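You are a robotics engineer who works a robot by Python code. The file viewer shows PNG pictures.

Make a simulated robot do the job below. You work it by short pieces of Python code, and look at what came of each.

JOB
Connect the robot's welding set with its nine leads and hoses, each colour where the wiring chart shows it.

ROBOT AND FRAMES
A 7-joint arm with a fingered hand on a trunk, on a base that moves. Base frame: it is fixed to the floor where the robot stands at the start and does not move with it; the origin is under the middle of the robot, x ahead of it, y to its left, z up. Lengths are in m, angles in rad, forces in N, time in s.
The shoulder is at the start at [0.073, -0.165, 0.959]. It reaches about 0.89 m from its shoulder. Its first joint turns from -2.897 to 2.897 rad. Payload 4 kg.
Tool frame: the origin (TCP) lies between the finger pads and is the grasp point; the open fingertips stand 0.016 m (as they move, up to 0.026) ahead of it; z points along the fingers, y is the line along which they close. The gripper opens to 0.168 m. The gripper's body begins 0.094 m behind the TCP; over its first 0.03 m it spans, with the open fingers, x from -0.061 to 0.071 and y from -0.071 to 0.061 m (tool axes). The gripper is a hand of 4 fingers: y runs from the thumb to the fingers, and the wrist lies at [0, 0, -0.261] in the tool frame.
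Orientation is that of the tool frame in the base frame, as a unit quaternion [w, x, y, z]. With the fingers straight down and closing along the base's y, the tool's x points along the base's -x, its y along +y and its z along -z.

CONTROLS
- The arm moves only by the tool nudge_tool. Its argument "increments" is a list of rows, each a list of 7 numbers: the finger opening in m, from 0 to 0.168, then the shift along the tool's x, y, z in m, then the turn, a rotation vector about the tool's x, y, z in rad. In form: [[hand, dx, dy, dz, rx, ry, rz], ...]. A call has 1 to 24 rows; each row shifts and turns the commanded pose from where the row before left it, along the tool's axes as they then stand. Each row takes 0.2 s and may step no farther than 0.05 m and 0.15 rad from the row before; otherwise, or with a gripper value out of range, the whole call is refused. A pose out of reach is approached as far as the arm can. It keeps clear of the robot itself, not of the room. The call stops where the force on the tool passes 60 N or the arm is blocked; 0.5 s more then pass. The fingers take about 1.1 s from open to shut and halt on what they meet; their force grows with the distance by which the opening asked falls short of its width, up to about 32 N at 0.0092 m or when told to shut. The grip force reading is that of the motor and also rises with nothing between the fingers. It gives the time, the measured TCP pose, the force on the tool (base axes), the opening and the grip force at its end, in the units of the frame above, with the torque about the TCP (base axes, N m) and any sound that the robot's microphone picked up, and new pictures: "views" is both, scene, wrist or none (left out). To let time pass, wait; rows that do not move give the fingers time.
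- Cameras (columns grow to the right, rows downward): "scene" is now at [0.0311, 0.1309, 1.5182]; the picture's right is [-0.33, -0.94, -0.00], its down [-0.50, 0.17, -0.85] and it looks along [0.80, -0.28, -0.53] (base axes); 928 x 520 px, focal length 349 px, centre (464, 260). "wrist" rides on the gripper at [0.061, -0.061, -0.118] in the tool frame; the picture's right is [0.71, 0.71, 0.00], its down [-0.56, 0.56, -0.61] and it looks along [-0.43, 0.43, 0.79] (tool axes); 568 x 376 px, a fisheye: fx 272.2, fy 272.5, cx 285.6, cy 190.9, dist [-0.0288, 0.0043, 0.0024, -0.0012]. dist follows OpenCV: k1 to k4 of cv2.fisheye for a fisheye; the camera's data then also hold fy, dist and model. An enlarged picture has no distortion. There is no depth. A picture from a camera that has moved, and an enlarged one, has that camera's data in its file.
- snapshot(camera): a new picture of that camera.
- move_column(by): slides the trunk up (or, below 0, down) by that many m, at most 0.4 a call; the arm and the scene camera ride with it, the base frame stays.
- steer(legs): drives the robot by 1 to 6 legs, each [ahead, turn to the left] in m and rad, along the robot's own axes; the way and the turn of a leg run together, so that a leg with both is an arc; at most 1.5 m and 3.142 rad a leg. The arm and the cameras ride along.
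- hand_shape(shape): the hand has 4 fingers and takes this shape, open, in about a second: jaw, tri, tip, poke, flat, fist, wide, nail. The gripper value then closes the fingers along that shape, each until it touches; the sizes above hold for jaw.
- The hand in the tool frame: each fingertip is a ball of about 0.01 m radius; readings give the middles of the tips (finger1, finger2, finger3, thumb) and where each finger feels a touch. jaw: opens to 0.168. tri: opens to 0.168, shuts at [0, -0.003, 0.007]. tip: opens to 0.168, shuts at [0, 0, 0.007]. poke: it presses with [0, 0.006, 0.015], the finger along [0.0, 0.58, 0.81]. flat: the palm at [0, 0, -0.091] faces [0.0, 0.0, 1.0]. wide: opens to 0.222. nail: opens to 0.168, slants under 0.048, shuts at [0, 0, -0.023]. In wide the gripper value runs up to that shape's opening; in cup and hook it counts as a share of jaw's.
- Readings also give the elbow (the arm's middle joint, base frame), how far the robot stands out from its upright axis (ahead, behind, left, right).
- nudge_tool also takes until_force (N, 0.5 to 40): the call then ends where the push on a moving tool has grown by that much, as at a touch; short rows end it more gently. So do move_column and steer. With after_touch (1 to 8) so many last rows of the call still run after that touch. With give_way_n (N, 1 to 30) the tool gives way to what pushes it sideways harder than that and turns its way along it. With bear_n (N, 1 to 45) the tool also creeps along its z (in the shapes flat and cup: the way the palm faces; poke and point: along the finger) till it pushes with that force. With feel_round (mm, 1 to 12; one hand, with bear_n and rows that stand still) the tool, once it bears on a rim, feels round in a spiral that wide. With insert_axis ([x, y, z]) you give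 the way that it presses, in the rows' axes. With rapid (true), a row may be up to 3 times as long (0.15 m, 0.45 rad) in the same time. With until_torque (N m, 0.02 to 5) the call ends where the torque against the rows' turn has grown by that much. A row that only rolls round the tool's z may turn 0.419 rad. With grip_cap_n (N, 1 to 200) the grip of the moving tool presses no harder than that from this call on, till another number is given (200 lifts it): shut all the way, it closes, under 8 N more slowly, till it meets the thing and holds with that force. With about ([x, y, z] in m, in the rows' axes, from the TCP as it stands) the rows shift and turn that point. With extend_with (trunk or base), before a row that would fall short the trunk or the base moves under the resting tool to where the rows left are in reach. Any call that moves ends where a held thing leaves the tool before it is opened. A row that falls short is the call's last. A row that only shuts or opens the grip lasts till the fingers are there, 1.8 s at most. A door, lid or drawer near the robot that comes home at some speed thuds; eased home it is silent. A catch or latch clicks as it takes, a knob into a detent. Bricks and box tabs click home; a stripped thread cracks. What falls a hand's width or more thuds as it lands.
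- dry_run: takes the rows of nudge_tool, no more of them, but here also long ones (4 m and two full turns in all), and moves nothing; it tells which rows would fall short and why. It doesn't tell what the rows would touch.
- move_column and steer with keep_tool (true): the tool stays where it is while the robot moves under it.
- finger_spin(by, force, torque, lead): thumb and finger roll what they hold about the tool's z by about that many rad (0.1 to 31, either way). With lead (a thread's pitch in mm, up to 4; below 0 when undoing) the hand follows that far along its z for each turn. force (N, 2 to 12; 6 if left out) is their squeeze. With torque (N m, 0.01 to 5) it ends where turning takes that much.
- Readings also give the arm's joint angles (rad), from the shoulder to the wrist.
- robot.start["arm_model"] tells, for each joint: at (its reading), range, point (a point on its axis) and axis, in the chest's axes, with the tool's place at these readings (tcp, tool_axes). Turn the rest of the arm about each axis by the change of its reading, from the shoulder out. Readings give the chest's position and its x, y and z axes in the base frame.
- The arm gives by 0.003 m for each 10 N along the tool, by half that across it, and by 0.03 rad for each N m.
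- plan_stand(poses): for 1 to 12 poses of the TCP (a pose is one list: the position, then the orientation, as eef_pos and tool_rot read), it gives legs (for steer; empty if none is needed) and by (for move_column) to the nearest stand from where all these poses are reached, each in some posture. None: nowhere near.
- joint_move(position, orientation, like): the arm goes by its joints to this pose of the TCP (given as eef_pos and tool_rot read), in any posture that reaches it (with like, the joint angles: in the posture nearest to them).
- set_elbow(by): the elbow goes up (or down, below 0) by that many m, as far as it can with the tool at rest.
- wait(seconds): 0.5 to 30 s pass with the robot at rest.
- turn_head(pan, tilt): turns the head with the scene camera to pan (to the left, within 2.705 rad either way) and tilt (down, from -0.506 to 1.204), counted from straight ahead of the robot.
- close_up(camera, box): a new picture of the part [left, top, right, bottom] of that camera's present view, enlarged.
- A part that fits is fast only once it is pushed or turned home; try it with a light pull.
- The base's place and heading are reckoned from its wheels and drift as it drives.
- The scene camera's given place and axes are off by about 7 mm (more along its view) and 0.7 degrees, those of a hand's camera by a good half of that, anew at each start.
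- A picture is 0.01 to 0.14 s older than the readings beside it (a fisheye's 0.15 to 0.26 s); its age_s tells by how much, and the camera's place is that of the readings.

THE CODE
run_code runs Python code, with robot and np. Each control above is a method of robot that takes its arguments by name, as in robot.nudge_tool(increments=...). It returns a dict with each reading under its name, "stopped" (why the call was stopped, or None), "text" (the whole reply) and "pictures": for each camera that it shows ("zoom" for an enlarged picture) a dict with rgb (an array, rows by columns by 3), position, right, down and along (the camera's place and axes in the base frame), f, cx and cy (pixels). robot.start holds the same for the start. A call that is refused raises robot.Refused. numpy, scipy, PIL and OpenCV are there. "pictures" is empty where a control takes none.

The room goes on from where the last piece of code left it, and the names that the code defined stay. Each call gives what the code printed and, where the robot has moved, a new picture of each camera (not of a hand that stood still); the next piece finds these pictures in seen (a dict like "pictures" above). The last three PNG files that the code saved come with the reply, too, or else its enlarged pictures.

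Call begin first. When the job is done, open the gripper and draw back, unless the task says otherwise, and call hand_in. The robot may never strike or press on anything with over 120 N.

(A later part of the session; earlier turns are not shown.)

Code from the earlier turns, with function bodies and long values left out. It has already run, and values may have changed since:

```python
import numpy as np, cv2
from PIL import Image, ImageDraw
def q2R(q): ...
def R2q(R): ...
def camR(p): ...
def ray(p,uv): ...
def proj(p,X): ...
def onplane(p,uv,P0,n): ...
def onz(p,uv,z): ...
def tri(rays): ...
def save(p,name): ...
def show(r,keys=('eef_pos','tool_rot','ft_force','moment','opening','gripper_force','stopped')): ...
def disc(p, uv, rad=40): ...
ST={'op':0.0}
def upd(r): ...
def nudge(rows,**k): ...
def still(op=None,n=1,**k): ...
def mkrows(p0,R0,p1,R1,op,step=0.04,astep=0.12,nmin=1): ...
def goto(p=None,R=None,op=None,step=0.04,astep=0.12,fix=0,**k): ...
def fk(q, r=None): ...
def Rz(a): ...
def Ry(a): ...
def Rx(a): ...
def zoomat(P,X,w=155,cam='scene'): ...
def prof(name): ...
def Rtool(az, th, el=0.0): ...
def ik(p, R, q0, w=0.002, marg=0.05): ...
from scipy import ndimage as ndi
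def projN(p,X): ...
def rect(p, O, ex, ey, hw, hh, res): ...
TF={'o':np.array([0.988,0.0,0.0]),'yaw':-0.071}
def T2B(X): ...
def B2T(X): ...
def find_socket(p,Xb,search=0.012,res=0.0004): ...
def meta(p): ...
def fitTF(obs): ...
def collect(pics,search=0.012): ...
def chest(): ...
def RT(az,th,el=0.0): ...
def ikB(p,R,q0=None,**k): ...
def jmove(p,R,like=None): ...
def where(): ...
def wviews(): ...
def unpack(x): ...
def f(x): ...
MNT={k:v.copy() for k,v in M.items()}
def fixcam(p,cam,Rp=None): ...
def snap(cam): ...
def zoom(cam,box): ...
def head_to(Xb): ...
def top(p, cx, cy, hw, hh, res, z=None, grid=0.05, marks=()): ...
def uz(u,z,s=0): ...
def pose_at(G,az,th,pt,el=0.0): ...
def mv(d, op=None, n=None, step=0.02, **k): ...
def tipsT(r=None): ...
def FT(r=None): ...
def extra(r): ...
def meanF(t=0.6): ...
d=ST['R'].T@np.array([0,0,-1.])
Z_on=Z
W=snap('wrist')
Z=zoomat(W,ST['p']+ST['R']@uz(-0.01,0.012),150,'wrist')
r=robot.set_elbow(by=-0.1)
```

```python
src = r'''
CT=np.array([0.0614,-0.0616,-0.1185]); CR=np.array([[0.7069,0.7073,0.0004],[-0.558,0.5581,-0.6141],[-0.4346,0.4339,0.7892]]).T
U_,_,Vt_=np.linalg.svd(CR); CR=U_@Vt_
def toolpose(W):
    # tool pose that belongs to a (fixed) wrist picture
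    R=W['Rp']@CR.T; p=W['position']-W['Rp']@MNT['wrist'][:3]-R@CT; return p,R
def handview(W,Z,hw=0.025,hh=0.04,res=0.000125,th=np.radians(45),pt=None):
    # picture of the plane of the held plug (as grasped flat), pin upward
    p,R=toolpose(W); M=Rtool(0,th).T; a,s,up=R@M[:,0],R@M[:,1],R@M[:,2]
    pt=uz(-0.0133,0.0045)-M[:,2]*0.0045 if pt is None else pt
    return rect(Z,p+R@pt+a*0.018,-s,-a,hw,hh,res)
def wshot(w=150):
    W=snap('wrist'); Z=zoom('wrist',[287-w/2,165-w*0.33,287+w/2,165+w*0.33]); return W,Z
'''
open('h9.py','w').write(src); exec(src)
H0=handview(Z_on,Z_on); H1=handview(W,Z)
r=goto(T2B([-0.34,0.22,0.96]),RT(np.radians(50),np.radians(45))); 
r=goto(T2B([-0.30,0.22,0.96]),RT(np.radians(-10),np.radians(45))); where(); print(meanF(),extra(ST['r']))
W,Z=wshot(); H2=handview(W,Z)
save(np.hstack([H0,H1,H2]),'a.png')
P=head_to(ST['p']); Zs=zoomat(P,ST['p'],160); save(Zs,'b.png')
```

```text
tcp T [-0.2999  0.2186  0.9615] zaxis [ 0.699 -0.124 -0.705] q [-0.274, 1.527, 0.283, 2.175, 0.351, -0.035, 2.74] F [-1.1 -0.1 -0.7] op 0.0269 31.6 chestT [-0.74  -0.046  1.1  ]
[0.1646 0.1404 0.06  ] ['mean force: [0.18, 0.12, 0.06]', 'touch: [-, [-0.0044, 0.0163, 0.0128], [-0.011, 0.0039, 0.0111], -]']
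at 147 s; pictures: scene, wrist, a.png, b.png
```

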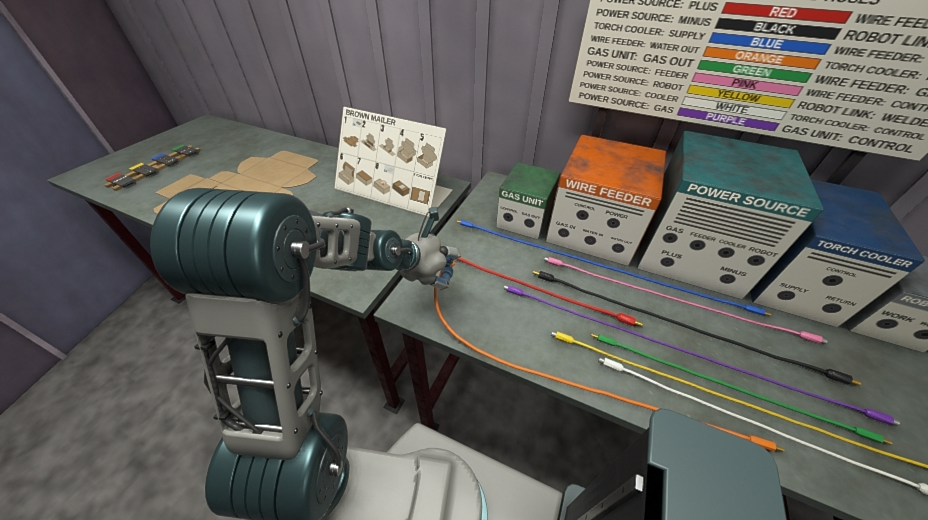

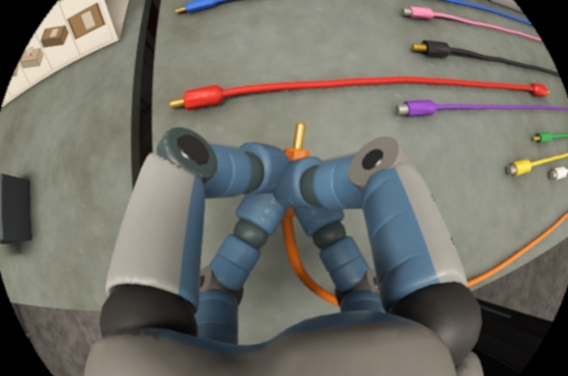

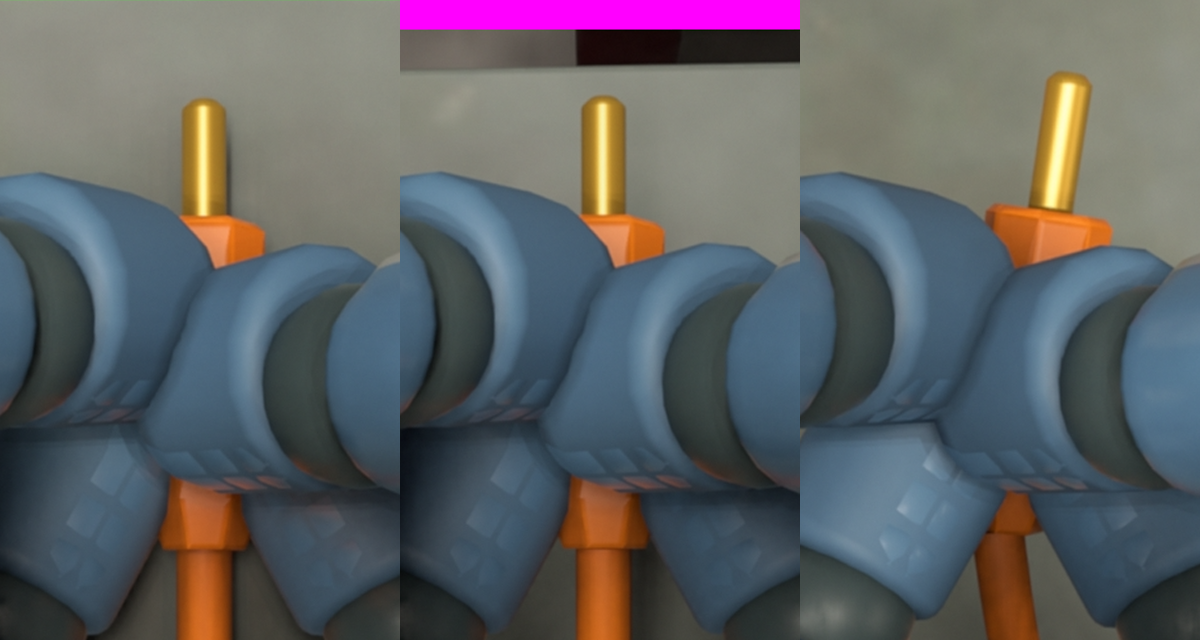

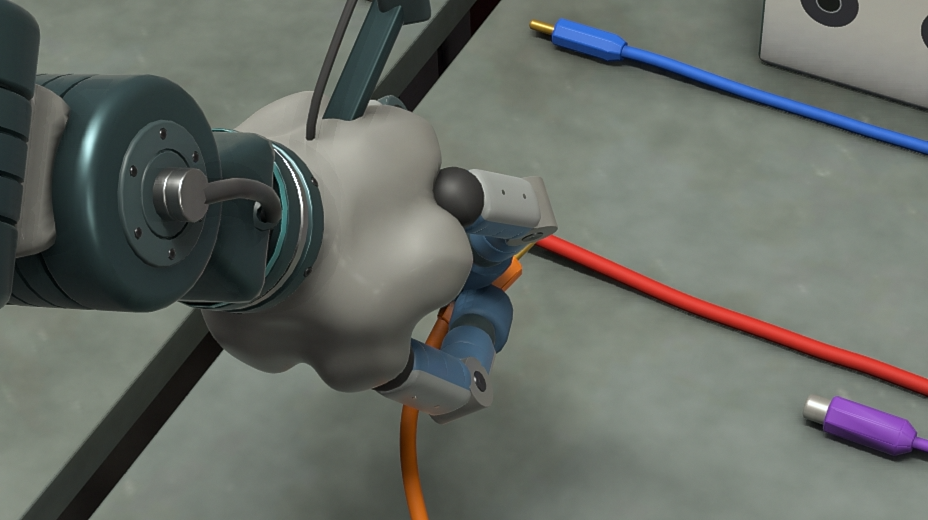

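```python
print(ST['r']['fingertips'])
r=goto(T2B([-0.30,0.27,0.96]),RT(np.radians(-35),np.radians(45))); where(); print(meanF(),extra(ST['r']),ST['r']['fingertips'])
W,Z=wshot(); H3=handview(W,Z)
save(np.hstack([H2,H3]),'a.png')
P=head_to(ST['p']); Zs=zoomat(P,ST['p'],100); save(Zs,'b.png')
```

```text
[[0.0021, 0.0001, -0.0045], [0.0, 0.0175, 0.0038], [-0.0122, -0.0007, 0.0021], [0.0004, -0.012, 0.0]]
tcp T [-0.3012  0.2701  0.9595] zaxis [ 0.573 -0.405 -0.712] q [-0.552, 1.475, 0.723, 1.445, 0.867, 0.494, 3.009] F [ 0.6  0.1 -0.7] op 0.0268 31.7 chestT [-0.74  -0.045  1.09 ]
[ 0.2587 -0.4829 -0.44  ] ['mean force: [0.2, -0.51, -0.44]', 'touch: [-, [-0.0052, 0.0171, 0.0134], [-0.0101, 0.0048, 0.0099], -]'] [[0.0021, 0.0001, -0.0045], [0.0, 0.0175, 0.0038], [-0.0122, -0.0007, 0.0021], [0.0004, -0.012, 0.0]]
at 154 s; pictures: scene, wrist, a.png, b.png
```

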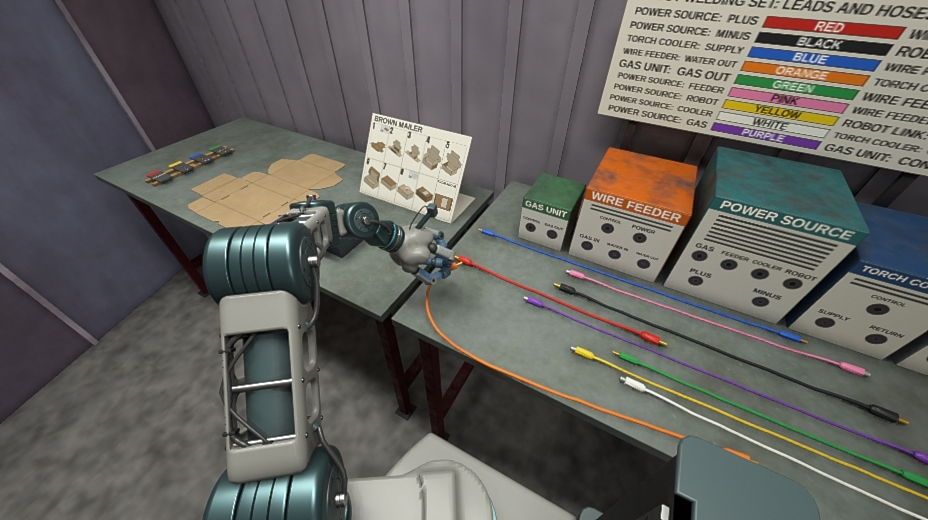

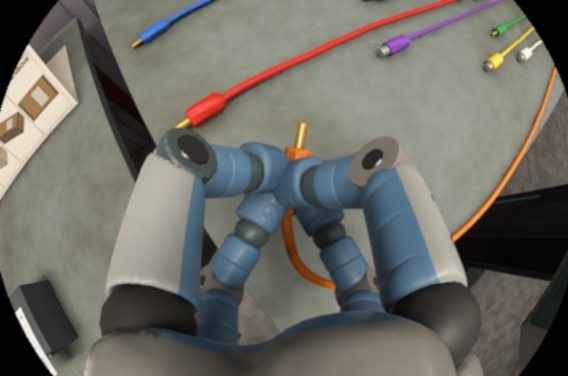

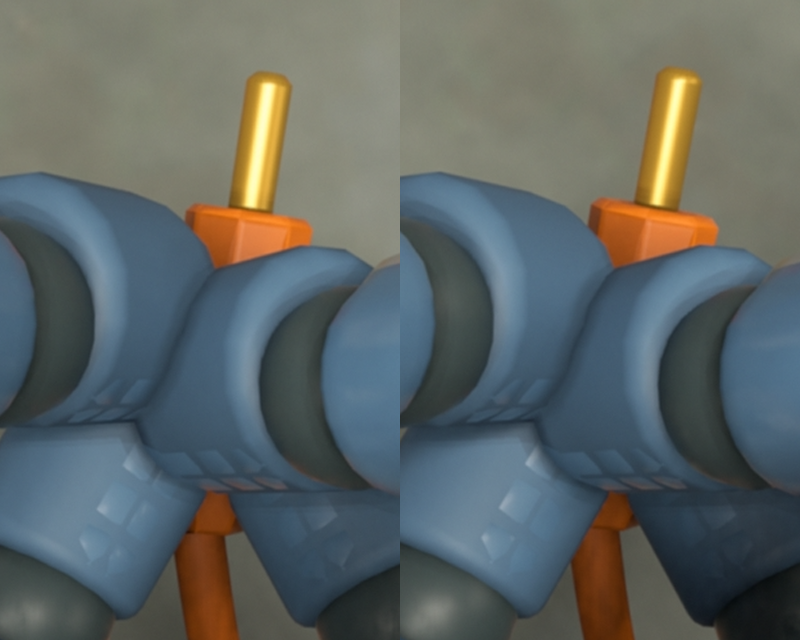

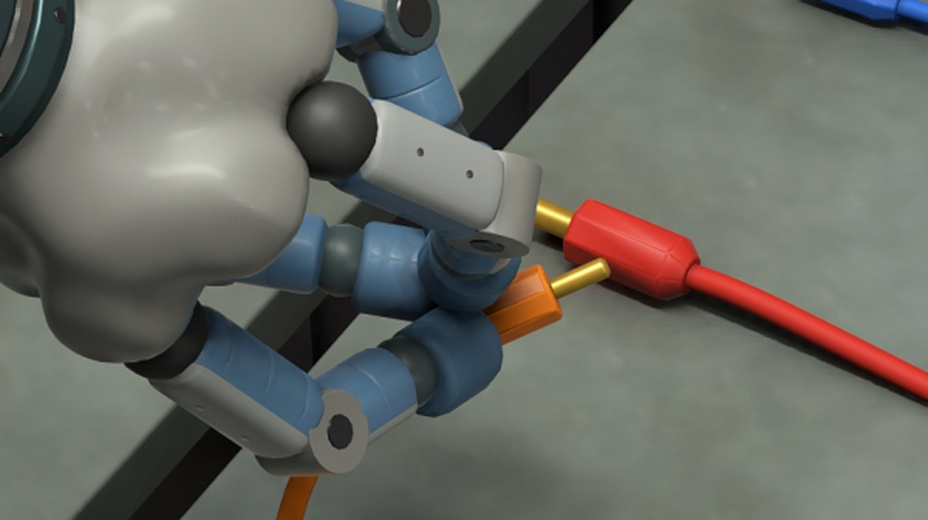

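```python
def hv_point(W,uv,hw=0.025,hh=0.04,res=0.000125,th=np.radians(45)):
    p,R=toolpose(W); M=Rtool(0,th).T; a,s,up=R@M[:,0],R@M[:,1],R@M[:,2]
    pt=uz(-0.0133,0.0045)-M[:,2]*0.0045
    return p+R@pt+a*0.018-s*(uv[0]*res-hw)-a*(uv[1]*res-hh)
def inhand(W,X,th=np.radians(45)):
    p,R=toolpose(W); M=Rtool(0,th).T
    return M.T@(R.T@(X-p)-uz(-0.0133,0.0045))
out=[]
for a,b in (((280,75),(605,268)),((257,207),(553,291))):
    X=hv_point(W,a); d=X-W['position']; d/=np.linalg.norm(d)
    Y,e=tri([(W['position'],d),ray(Zs,b)]); out.append(inhand(W,Y)); print(inhand(W,Y),e)
d=out[0]-out[1]; print(d,np.degrees(np.arctan2(d[2],d[0])),np.degrees(np.arctan2(d[1],d[0])))
```

```text
[ 0.0451 -0.0093  0.005 ] [0.00014411359797006335, 0.0001441135979702136]
[ 0.031  -0.0069  0.0003] [0.00019782573903412, 0.00019782573903410865]
[ 0.0141 -0.0024  0.0047] 18.399505124032192 -9.799452974940998
at 154 s; pictures: none, as the robot has not moved
```

```python
r=goto(T2B([-0.33,0.24,0.96]),RT(np.radians(30),np.radians(45)))
r=goto(T2B([-0.36,0.27,0.94]),RT(np.radians(92),np.radians(45))); where(); print(ST['r']['fingertips'],extra(ST['r']))
W,Z=wshot(); H4=handview(W,Z)
r=goto(T2B([-0.36,0.27,0.895]),RT(np.radians(92),np.radians(38)))
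r=mv([0,0,-0.02],n=20,until_force=2.5); where(); print(extra(r))
r=still(0.045,2); r=mv([0,0,0.02]); 
W,Z=wshot(); save(np.hstack([H3,H4,handview(W,Z)]),'a.png')
save(top(Z,-0.36,0.275,0.05,0.03,0.00015,z=0.8588,grid=0.01,marks=tipsT()),'b.png')
```

```text
tcp T [-0.3592  0.272   0.9399] zaxis [-0.026  0.708 -0.705] q [0.115, 1.892, 0.642, 1.747, -1.133, 0.792, 1.164] F [-0.   0.1  0.4] op 0.0265 32.4 chestT [-0.741 -0.046  1.089]
[[0.0021, 0.0001, -0.0045], [0.0001, 0.0183, 0.0039], [-0.01, -0.0005, 0.0018], [0.0004, -0.012, 0.0]] ['touch: [-, [-0.0043, 0.0175, 0.0142], [-0.0072, 0.0022, 0.0072], -]']
tcp T [-0.3604  0.2696  0.875 ] zaxis [-0.014  0.615 -0.788] q [-0.014, 1.922, 0.754, 1.733, -0.862, 0.705, 0.991] F [ 0.2 -0.2  0.3] op 0.0 31.6 chestT [-0.741 -0.046  1.1  ]
['heard: thud, thud']
at 170 s; pictures: scene, wrist, a.png, b.png
```

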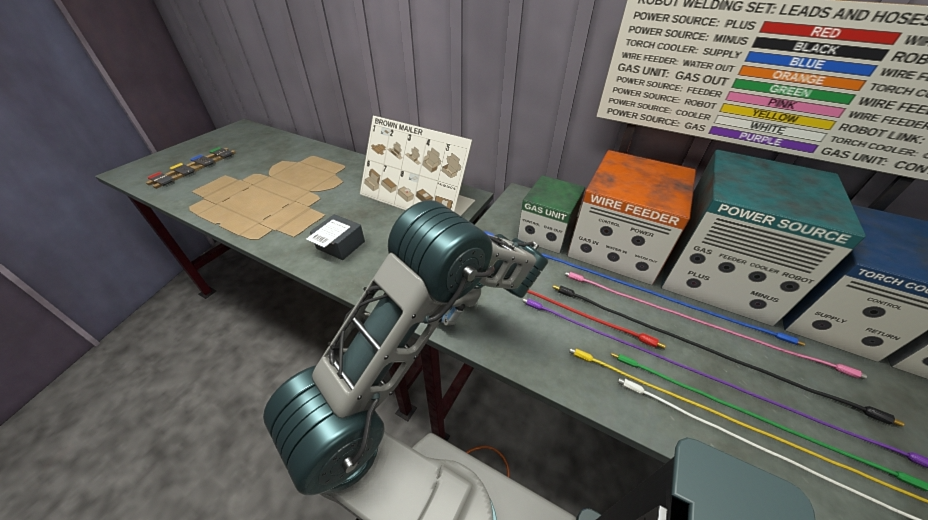

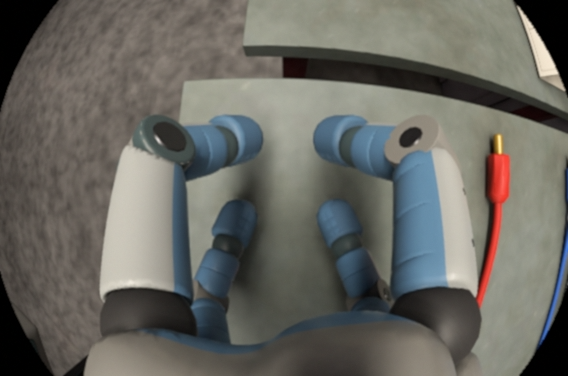

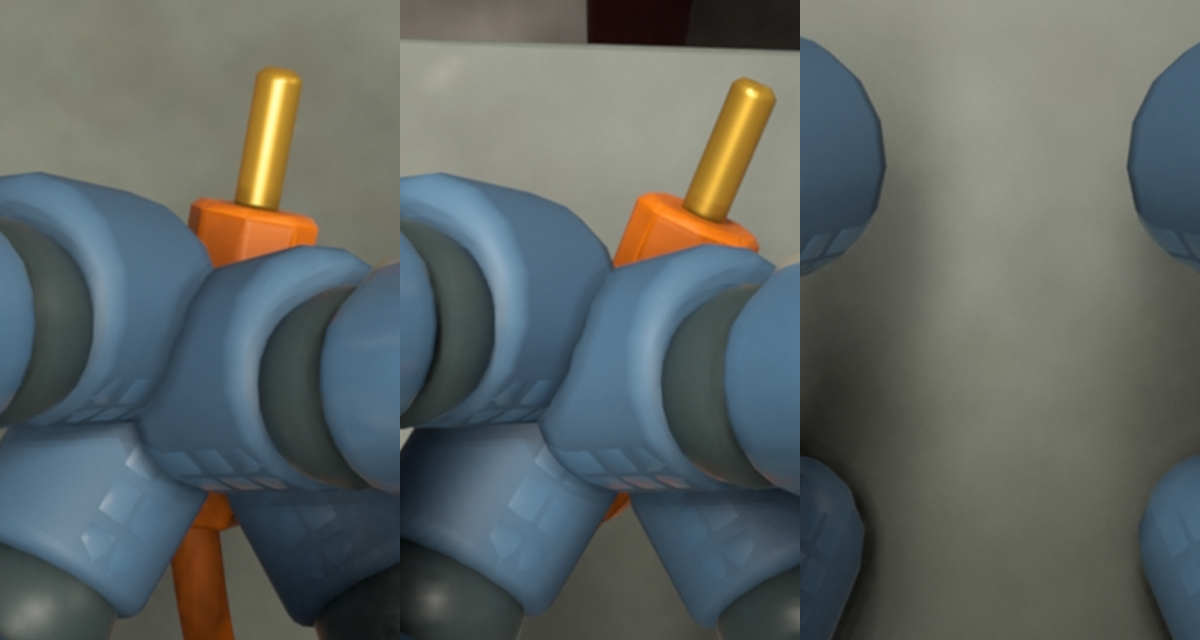

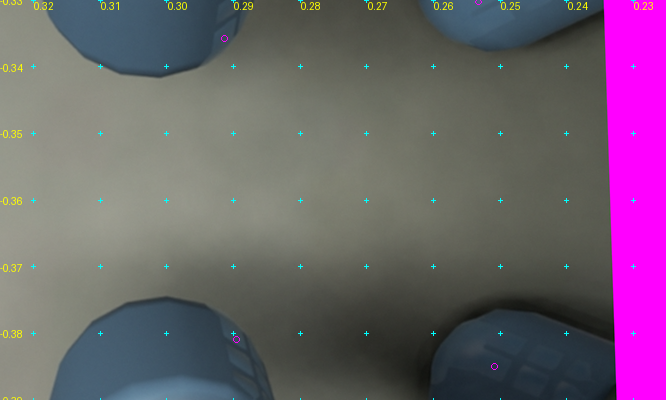

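```python
r=mv([0,0,0.12]); 
r=goto(T2B([-0.45,0.32,1.06]),RT(np.radians(90),np.radians(20)),op=0.12); where()
P=head_to(T2B([-0.45,-0.05,0.0])); print(ST['r']['head pan, tilt'])
W=snap('wrist')
save(zoomat(P,T2B([-0.45,0.0,0.0]),400),'a.png')
```

```text
tcp T [-0.448   0.3185  1.0612] zaxis [ 0.     0.346 -0.938] q [-0.18, 1.78, 0.112, 1.782, -0.867, 1.1, 1.58] F [ 0.4 -0.3 -0.6] op 0.12 0.0 chestT [-0.741 -0.046  1.096]
[-1.59, 1.201]
at 174 s; pictures: scene, wrist, a.png
```

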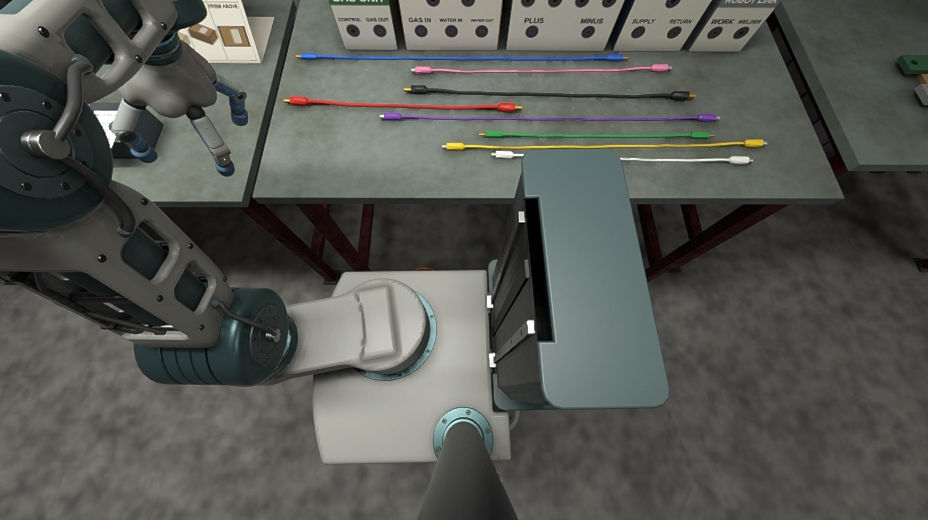

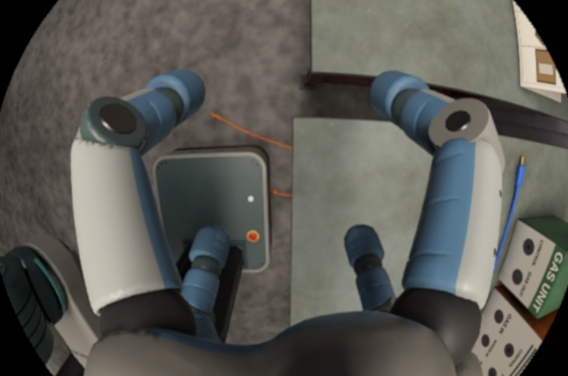

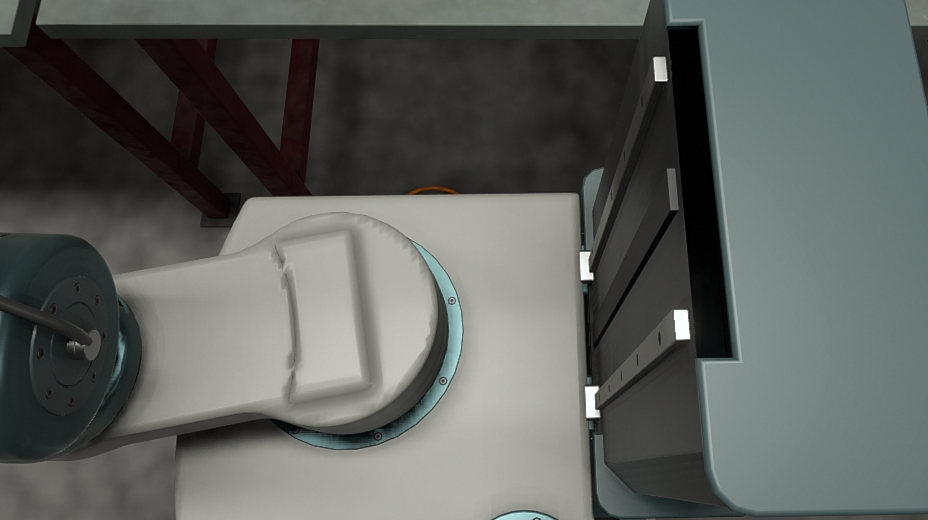

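```python
r=goto(T2B([-0.52,0.28,1.06]),RT(np.radians(90),np.radians(30)),op=0.16); where()
W=snap('wrist'); Z=zoomat(W,T2B([-0.5,0.2,0.0]),220,'wrist'); save(Z,'a.png')
save(top(Z,-0.55,0.18,0.4,0.35,0.001,z=0.007,grid=0.1),'b.png')
```

```text
goto residual 0.0044 0.008 []
tcp T [-0.5233  0.2829  1.0602] zaxis [ 0.006  0.496 -0.868] q [-0.236, 2.166, -0.084, 2.114, -1.103, 1.018, 1.431] F [-0.1  0.4  0.8] op 0.1599 0.1 chestT [-0.742 -0.045  1.096]
at 175 s; pictures: scene, wrist, a.png, b.png
```

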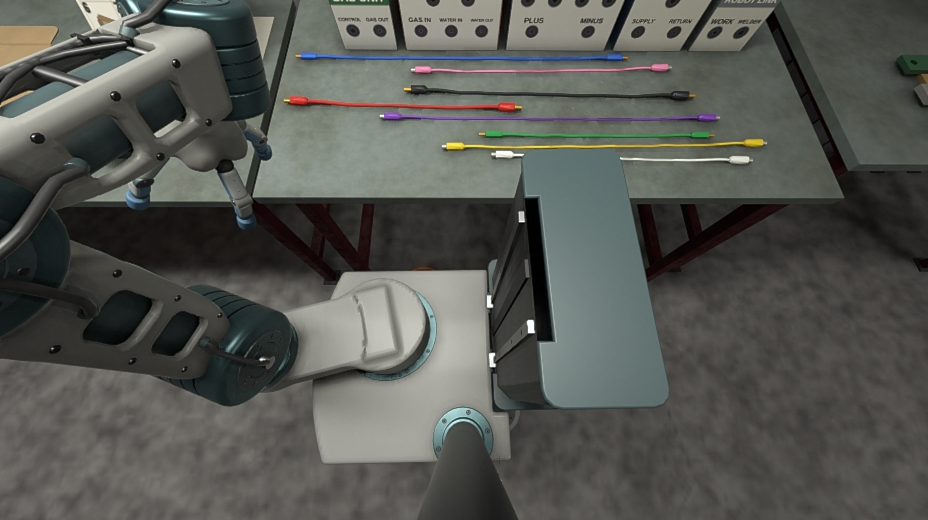

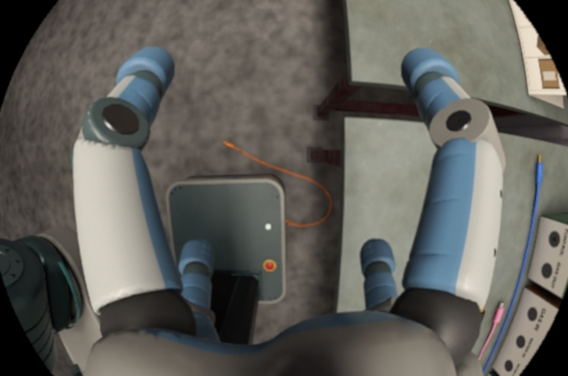

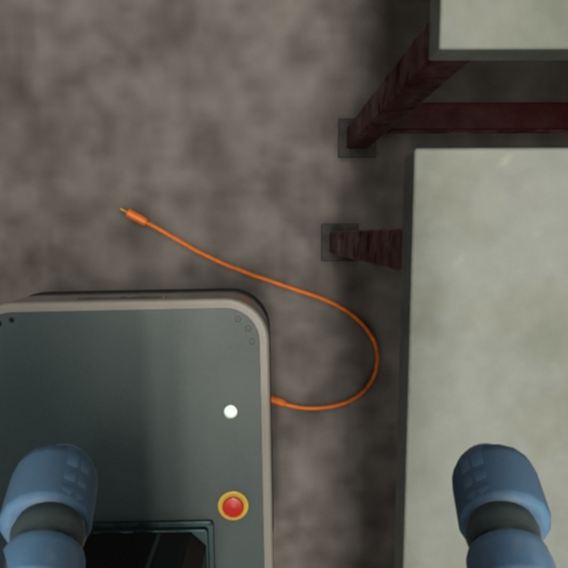

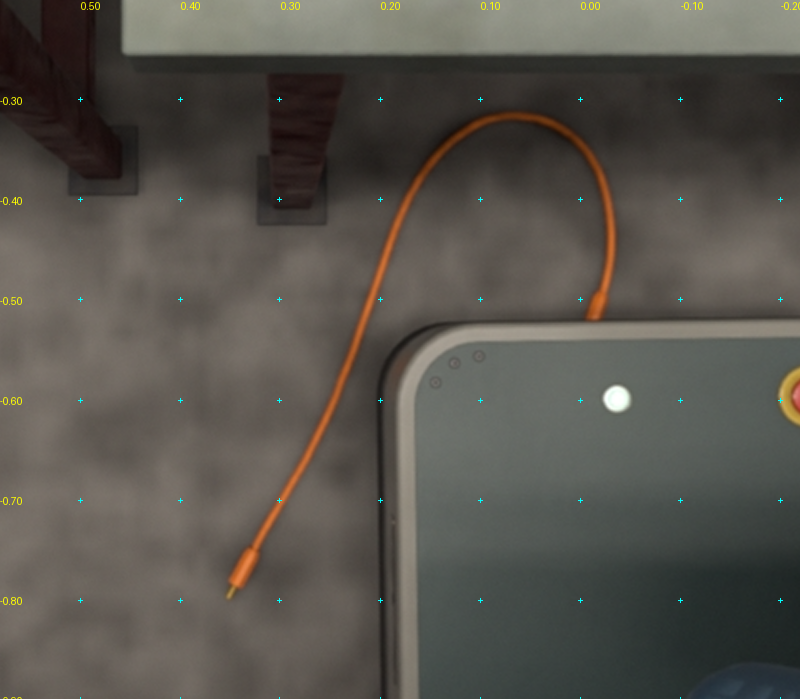

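```python
r=goto(T2B([-0.72,0.45,1.06]),RT(np.radians(130),np.radians(25)),op=0.1); where()
r=upd(robot.steer(legs=[[-0.27,0]])); print(extra(r)); where()
P=head_to(T2B([-0.65,0.25,0.0]))
```

```text
tcp T [-0.719   0.4477  1.0569] zaxis [-0.276  0.322 -0.906] q [-0.567, 1.51, -0.044, 2.014, -0.911, 1.011, 1.552] F [0.8 0.4 0. ] op 0.0994 0.1 chestT [-0.742 -0.046  1.098]
[]
tcp T [-0.7138  0.1799  1.0569] zaxis [-0.274  0.321 -0.907] q [-0.567, 1.511, -0.044, 2.016, -0.913, 1.009, 1.55] F [0.4 0.3 1.1] op 0.0994 0.0 chestT [-0.733 -0.314  1.097]
at 181 s; pictures: scene, wrist
```

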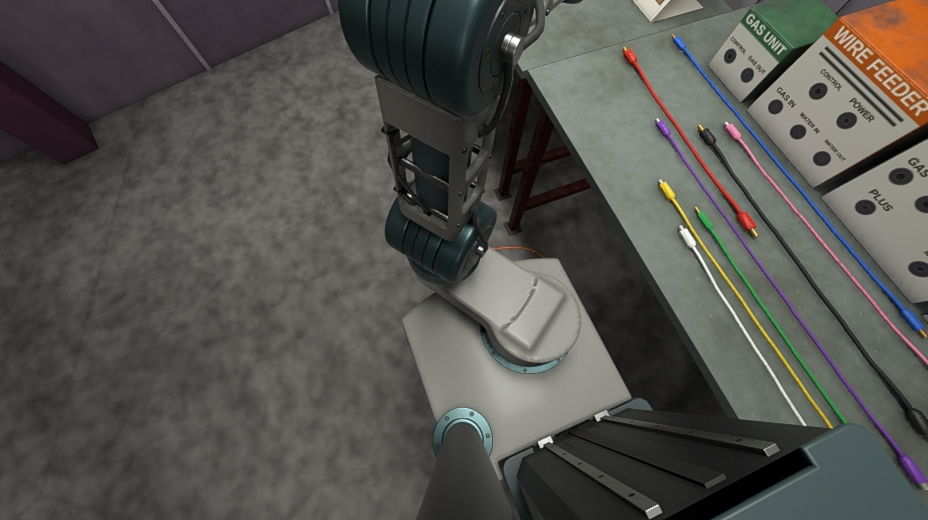

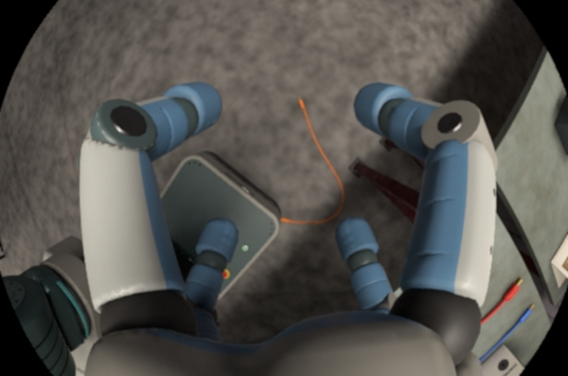

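```python
src = r'''
def armT():
    c,Rc=chest(); pts,t,R=fk(ST['r']['joint angles']); return np.array([B2T(c+Rc@p) for p in pts]).round(3)[[1,3,4,5]]
def locate(P=None,ys=None,search=0.02):
    cy=B2T(chest()[0])[1]
    P=P or head_to(T2B([0,np.clip(cy-0.2,-0.6,-0.1),0.93]))
    ys=ys or (0.03,-0.35,-0.68)
    Zs=[zoomat(P,T2B([0,y,0.94]),175) for y in ys]
    old=dict(TF); ob=collect(Zs,search)
    if len({k for _,k,_ in ob})<3: print('locate: too few',len(ob)); return P
    e=fitTF(ob); ob=collect(Zs,0.008); e=fitTF(ob)
    print('locate',len(ob),'rms',round(e,5),'shift',(TF['o']-old['o']).round(4),round(TF['yaw']-old['yaw'],4),'chestT',B2T(chest()[0]).round(3),'head',round(np.arctan2(chest()[1][1,0],chest()[1][0,0])-TF['yaw'],3))
    return P
'''
open('h10.py','w').write(src); exec(src)
P=locate(search=0.028)
print(armT())
r=upd(robot.move_column(by=-0.3)); print(extra(r)); 
r=upd(robot.move_column(by=-0.27)); print(extra(r)); where()
r=goto(T2B([-0.74,0.27,0.3]),RT(np.radians(150),np.radians(25))); where(); print(armT())
r=goto(T2B([-0.76,0.32,0.12]),RT(np.radians(154),np.radians(30))); where(); print(armT())
P=head_to(T2B([-0.7,0.3,0.0]))
W=snap('wrist'); Z=zoomat(W,T2B([-0.775,0.34,0.007]),150,'wrist'); save(top(Z,-0.775,0.34,0.08,0.08,0.00025,z=0.007,grid=0.02),'a.png')
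```

```text
locate 23 rms 8e-05 shift [ 0.0022 -0.      0.    ] 0.0017 chestT [-0.738 -0.313  1.098] head 1.583
[[-0.829 -0.114  1.018]
 [-0.81  -0.1    1.361]
 [-0.642  0.025  1.312]
 [-0.644  0.098  1.294]]
[]
[]
tcp T [-0.7131  0.1816  0.4867] zaxis [-0.274  0.318 -0.908] q [-0.576, 1.518, -0.04, 2.007, -0.916, 1.012, 1.555] F [-0.3 -0.2  0. ] op 0.0994 0.0 chestT [-0.737 -0.313  0.527]
tcp T [-0.743   0.271   0.3012] zaxis [-0.372  0.213 -0.904] q [-0.567, 1.192, 0.578, 1.885, -0.562, 0.642, 1.042] F [-0.4  0.7  0.4] op 0.099 0.0 chestT [-0.737 -0.313  0.527]
[[-0.828 -0.114  0.447]
 [-0.729  0.028  0.727]
 [-0.636  0.16   0.585]
 [-0.646  0.215  0.536]]
tcp T [-0.7575  0.3195  0.1186] zaxis [-0.441  0.221 -0.87 ] q [-0.433, 0.974, 1.204, 1.534, -0.559, 0.379, 0.932] F [-0.7 -0.6  0.7] op 0.099 0.0 chestT [-0.738 -0.311  0.523]
[[-0.81  -0.102  0.443]
 [-0.68   0.121  0.583]
 [-0.622  0.221  0.403]
 [-0.644  0.263  0.345]]
at 196 s; pictures: scene, wrist, a.png
```

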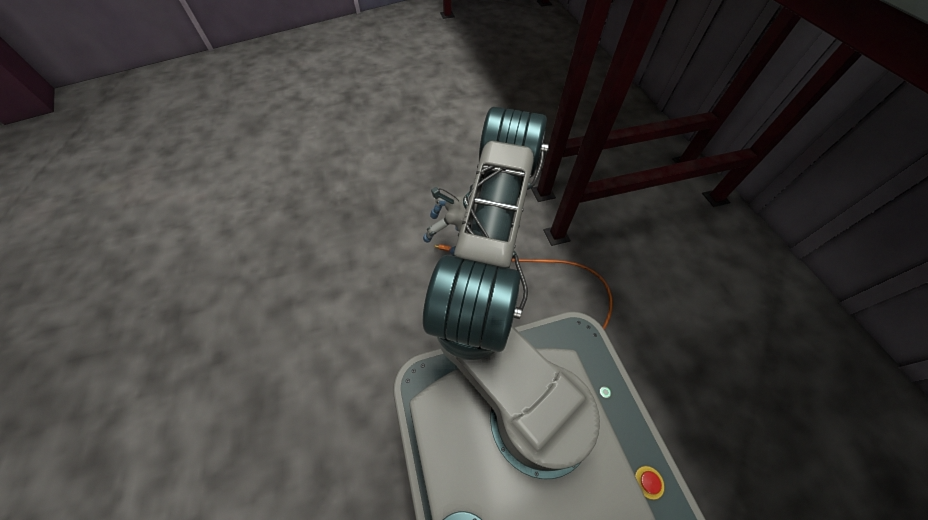

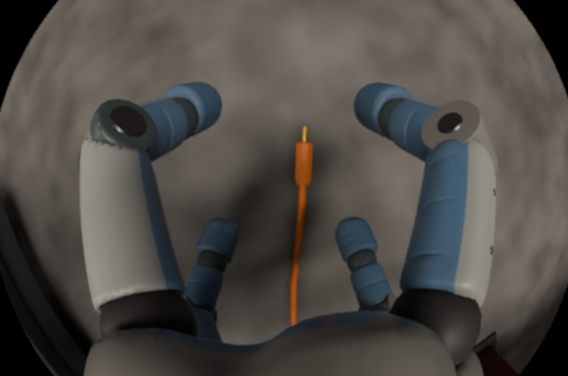

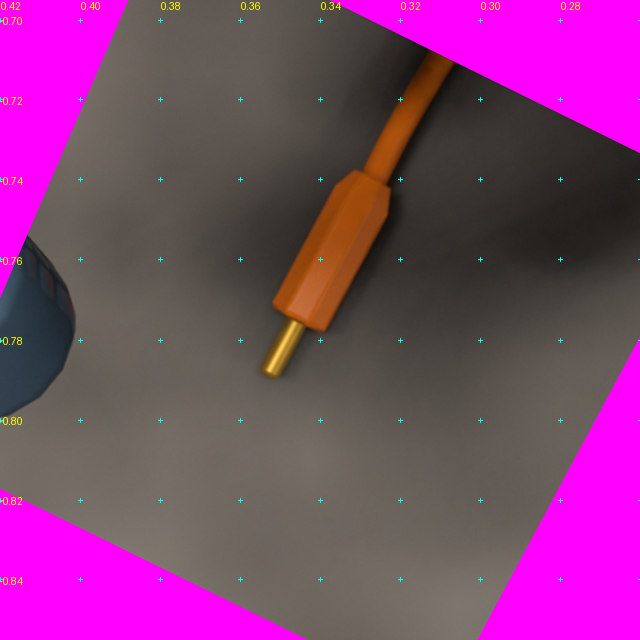

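```python
src = r'''
KIND=dict(orange='hose',blue='hose',green='hose',red='power',black='power',pink='ctl',purple='ctl',yellow='ctl',white='ctl')
DIM=dict(hose=dict(w=0.0147,L=0.040,pin=0.016,pd=0.0055),power=dict(w=0.022,L=0.044,pin=0.016,pd=0.008),ctl=dict(w=0.019,L=0.042,pin=0.010,pd=0.012))
HUE=dict(orange=(12,7),blue=(108,10),green=(68,14),red=(1,7),pink=(165,12),purple=(136,10),yellow=(26,6))
def cmask(I,col):
    h,s,v=cv2.split(cv2.cvtColor(cv2.GaussianBlur(I,(3,3),0),cv2.COLOR_RGB2HSV)); h=h.astype(int)
    bad=(I[...,0]>250)&(I[...,1]<5)&(I[...,2]>250)
    if col=='black': m=(v<0.55*np.median(v))&(s<110)
    elif col=='white': m=(v>min(1.22*np.median(v),235))&(s<60)
    else:
        c,w=HUE[col]; m=(np.abs((h-c+90)%180-90)<=w)&(s>(55 if col=='pink' else 95 if col!='blue' else 150))&(v>35)
    return m&~bad
def plugview(Z,F,az,z,res=0.0002,hw=0.035,hh=0.055):
    a=np.array([np.cos(az),np.sin(az),0]); s=np.array([-a[1],a[0],0]); Rt=Rz(TF['yaw'])
    O=np.array([F[0],F[1],z])-0.018*a
    I=rect(Z,T2B(O),-Rt@s,-Rt@a,hw,hh,res)
    px2T=lambda u,v:O-s*(u*res-hw)-a*(v*res-hh)
    T2px=lambda X:((hw-(X-O)@s)/res,(hh-(X-O)@a)/res)
    return I,px2T,T2px
def find_plug(Z,col,F,az,z0,name=None,iters=2,marks=()):
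    # F = middle of the body's front face (table frame), z0 = surface height
    D=DIM[KIND[col]]; z=z0+D['w']/2; res=0.0002; F=np.array([F[0],F[1],z]); info={}
    for it in range(iters):
        I,px2T,T2px=plugview(Z,F,az,z); m=ndi.binary_fill_holes(ndi.binary_closing(cmask(I,col),iterations=3))
        k=int(D['w']*0.72/res)|1; ker=cv2.getStructuringElement(cv2.MORPH_ELLIPSE,(k,k))
        o=cv2.morphologyEx(m.astype(np.uint8),cv2.MORPH_OPEN,ker); L,n=ndi.label(o)
        if n==0: info['fail']=1; break
        cs=np.array(ndi.center_of_mass(o,L,range(1,n+1))); l=1+np.argmin(np.linalg.norm(cs-np.array(m.shape)/2,axis=1))
        vv,uu=np.nonzero(L==l); c=np.array([uu.mean(),vv.mean()])+0.5
        w_,V=np.linalg.eigh(np.cov(uu,vv)); d=V[:,1]*(-np.sign(V[1,1]))
        n_=np.array([-d[1],d[0]]); mf=m.astype(np.float32)
        def run(p0,dirn,n=220):
            t=np.arange(0,n,0.5); q=ndi.map_coordinates(mf,[p0[1]-.5+t*dirn[1],p0[0]-.5+t*dirn[0]],order=1)
            return t[np.argmax(q<0.5)]
        ts=np.linspace(-0.008,0.013,12)/res
        lr=np.array([[run(c+t*d,n_),run(c+t*d,-n_)] for t in ts]); mid=(lr[:,0]-lr[:,1])/2; wid=lr.sum(1)
        good=np.abs(wid-np.median(wid))<0.0008/res
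        k1,k0=np.polyfit(ts[good],mid[good],1); c=c+k0*n_; d=d+k1*n_; d/=np.linalg.norm(d); n_=np.array([-d[1],d[0]])
        w=np.median(wid); fr=np.mean([run(c+sg*(w/2-0.0012/res)*n_,d) for sg in(-1,1)])
        bk=np.mean([run(c+sg*(w*0.3)*n_,-d) for sg in(-1,1)])
        F=px2T(*(c+fr*d)); B=px2T(*c); az=np.arctan2(*(F-B)[[1,0]]); info=dict(w=round(w*res,4),len=round((fr+bk)*res,4),good=int(good.sum()))
    if name:
        I,px2T,T2px=plugview(Z,F,az,z); im=Image.fromarray(I); dr=ImageDraw.Draw(im)
        a=np.array([np.cos(az),np.sin(az),0]); s=np.array([-a[1],a[0],0]); w=D['w']/2
        dr.line([T2px(F+x*a+y*s) for x,y in((0,w),(0,-w),(-D['L'],-w),(-D['L'],w),(0,w))],fill=(0,255,255))
        dr.line([T2px(F),T2px(F+a*D['pin'])],fill=(0,255,255))
        for X in marks:
            u,v=T2px(np.array(X)); dr.ellipse([u-3,v-3,u+3,v+3],outline=(255,0,255))
        if isinstance(name,str): im.save(name)
        else: name.append(np.array(im))
    return F,az,info
def lowmid(): 
    t=tipsT(); return (t[1]+t[2])/2
'''
open('h11.py','w').write(src); exec(src)
F,az,info=find_plug(Z,'orange',[-0.774,0.345],np.radians(153),0.0); print(F,np.degrees(az),info)
a=np.array([np.cos(az),np.sin(az),0]); th=np.radians(45)
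p,R=pose_at(F-0.024*a+[0,0,0.03],az,th,uz(-0.014,0.005))
r=goto(p,R,op=0.042,fix=1); still(n=2); where(); print(armT())
W,Z=wshot(); F,az,info=find_plug(Z,'orange',F,az,0.0,'a.png',marks=tipsT()); print(F,np.degrees(az),info,lowmid())
```

```text
[-0.7751  0.3457  0.0073] 152.0856046540652 {'w': np.float64(0.0161), 'len': np.float64(0.0404), 'good': 12}
tcp T [-0.7589  0.3358  0.0517] zaxis [-0.621  0.331 -0.71 ] q [-0.239, 0.888, 1.597, 1.203, -0.831, 0.34, 0.93] F [ 0.2  0.5 -0.2] op 0.041 0.0 chestT [-0.737 -0.311  0.513]
[[-0.779 -0.091  0.433]
 [-0.624  0.119  0.47 ]
 [-0.562  0.204  0.283]
 [-0.596  0.25   0.235]]
[-0.7741  0.3462  0.0073] 152.16064073400173 {'w': np.float64(0.0157), 'len': np.float64(0.0406), 'good': 12} [-0.7491  0.3316  0.0318]
at 200 s; pictures: scene, wrist, a.png
```

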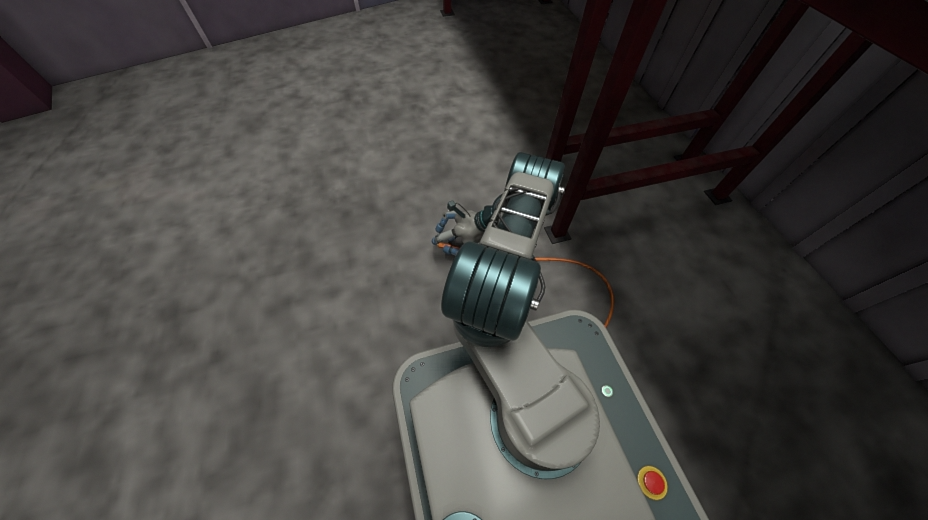

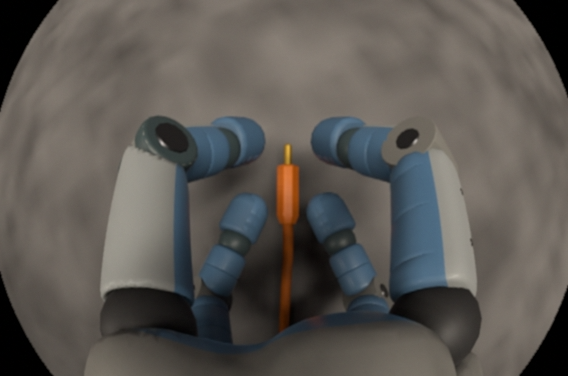

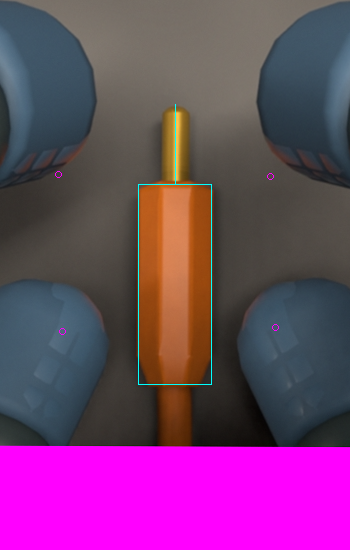

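```python
src = r'''
def pinch_T(W,u=-0.014,z=0.005,s=-0.0005):
    p,R=toolpose(W); return B2T(p+R@uz(u,z,s))
'''
open('h12.py','w').write(src); exec(src)
a=np.array([np.cos(az),np.sin(az),0])
d=(F-0.024*a)-pinch_T(W); print(d); d[2]=-0.014
r=mv(d); r=still(0.036,2); 
r=mv([0,0,-0.014],n=14,until_force=3); print(extra(r)[:1])
for i in range(9):
    F_=meanF(0.5); print(F_.round(1),B2T(ST['p']),tipsT()[1:3,2],ST['r']['fingertips'][1:3],extra(ST['r'])[1:])
    if F_[2]>14: break
    mv([0,0,-0.0012])
W,Z=wshot(); F2,az2,info=find_plug(Z,'orange',F,az,0.0,'a.png',marks=tipsT()); print(F2,np.degrees(az2),info,pinch_T(W))
```

```text
[-0.0027  0.002  -0.0297]
['touch: [-, [-0.0059, 0.0278, 0.017], [-0.027, 0.0067, 0.0172], -]']
[-1.3 -0.3  4.6] [-0.761   0.3386  0.0292] [0.011  0.0119] [[0.0, 0.0269, 0.0068], [-0.026, 0.0001, 0.006]] ['touch: [-, [-0.0063, 0.0267, 0.0168], [-0.028, 0.0064, 0.0177], -]']
[-2.  -1.   9.6] [-0.7607  0.3384  0.0295] [0.0122 0.0115] [[0.0006, 0.026, 0.0065], [-0.0263, -0.0001, 0.0069]] ['touch: [-, [-0.0068, 0.0267, 0.0188], [-0.0271, 0.0058, 0.0183], -]']
[-1.4 -2.3 11.6] [-0.7608  0.3385  0.0294] [0.0129 0.0119] [[0.0009, 0.0253, 0.0062], [-0.0261, 0.0006, 0.0059]] ['touch: [-, [-0.0061, 0.0271, 0.0164], [-0.0276, 0.0056, 0.0172], -]']
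[-2.9 -1.3 13.5] [-0.761   0.3387  0.029 ] [0.0115 0.0115] [[0.0001, 0.0269, 0.0059], [-0.0261, 0.0006, 0.0059]] ['touch: [-, [-0.0061, 0.026, 0.0175], [-0.0273, 0.0059, 0.017], -]']
[-3.4 -4.1 17.7] [-0.7607  0.3387  0.0293] [0.0127 0.0126] [[-0.0003, 0.0255, 0.0052], [-0.0257, 0.0, 0.0055]] ['touch: [-, [-0.0057, 0.027, 0.0169], [-0.0268, 0.006, 0.0165], -]']
[-0.7756  0.3471  0.0073] 152.05163585121653 {'w': np.float64(0.0157), 'len': np.float64(0.0404), 'good': 12} [-0.7548  0.3366  0.0144]
at 210 s; pictures: scene, wrist, a.png
```

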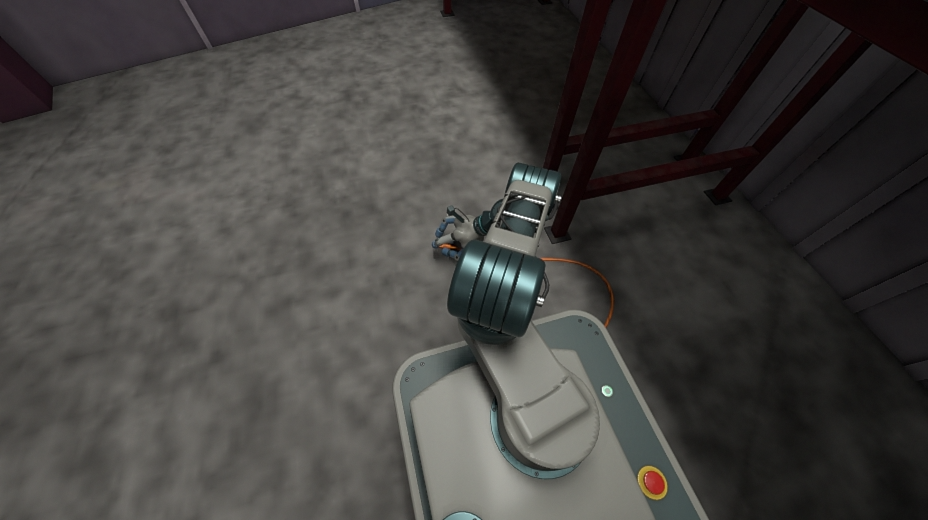

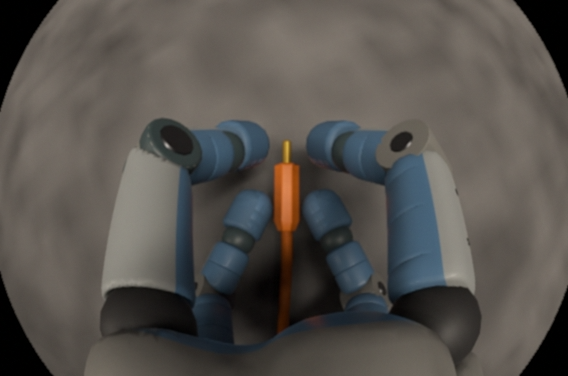

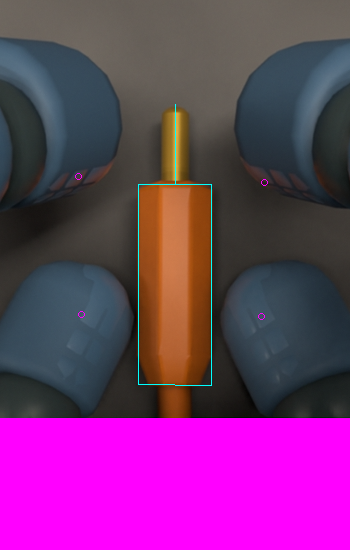

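```python
mv([0,0,0.004]); print(meanF())
d=ST['R'].T@np.array([0,0,-1.])
def rep(tag=''):
    r=ST['r']; t=np.array(r['fingertips']); print(tag,'op',r['opening'],'gf',r['gripper_force'],'r/z',[(round(float(np.hypot(*x[:2]))*1000,1),round(float(x[2])*1000,1)) for x in t],'h',(tipsT()[1:3,2]).round(4),r.get('touch'),[l for l in extra(r) if not l.startswith(('touch','mean'))])
for op,dz in ((0.032,0.001),(0.028,0.001),(0.024,0.001),(0.020,0.0)):
    r=nudge([[op,*(d*dz),0,0,0],[op,0,0,0,0,0,0],[op,0,0,0,0,0,0]]); rep(op); print(FT().round(1))
W,Z=wshot(); H0=handview(W,Z); save(H0,'a.png')
```

```text
[-1.3745  0.1312  9.43  ]
0.032 op 0.0312 gf 0.1 r/z [(25.0, 6.5), (25.2, 6.3), (24.2, 6.3), (25.2, 6.9)] h [0.0106 0.0112] [None, [-0.0057, 0.0266, 0.0164], [-0.0247, 0.0056, 0.0174], None] []
[-0.   0.2  5.7]
0.028 op 0.0283 gf 0.0 r/z [(23.6, 7.0), (22.5, 5.9), (22.0, 5.6), (22.8, 6.0)] h [0.0107 0.0108] [None, [-0.006, 0.0203, 0.0131], [-0.0205, 0.0065, 0.0136], None] []
[ 1.3 -0.   5.7]
0.024 op 0.0242 gf 0.1 r/z [(17.8, 5.3), (20.7, 5.9), (20.6, 6.4), (19.3, 5.4)] h [0.0114 0.0109] [None, [-0.0066, 0.0176, 0.0108], [-0.0173, 0.0059, 0.0097], None] []
[ 0.9 -0.7  7.4]
0.02 op 0.0231 gf 13.1 r/z [(7.7, 0.8), (18.7, 5.6), (20.0, 4.8), (12.6, 1.8)] h [0.0118 0.0117] [None, [-0.0059, 0.0149, 0.0057], [-0.016, 0.0045, 0.006], None] []
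[ 0.6 -0.6  3.5]
at 217 s; pictures: scene, wrist, a.png
```

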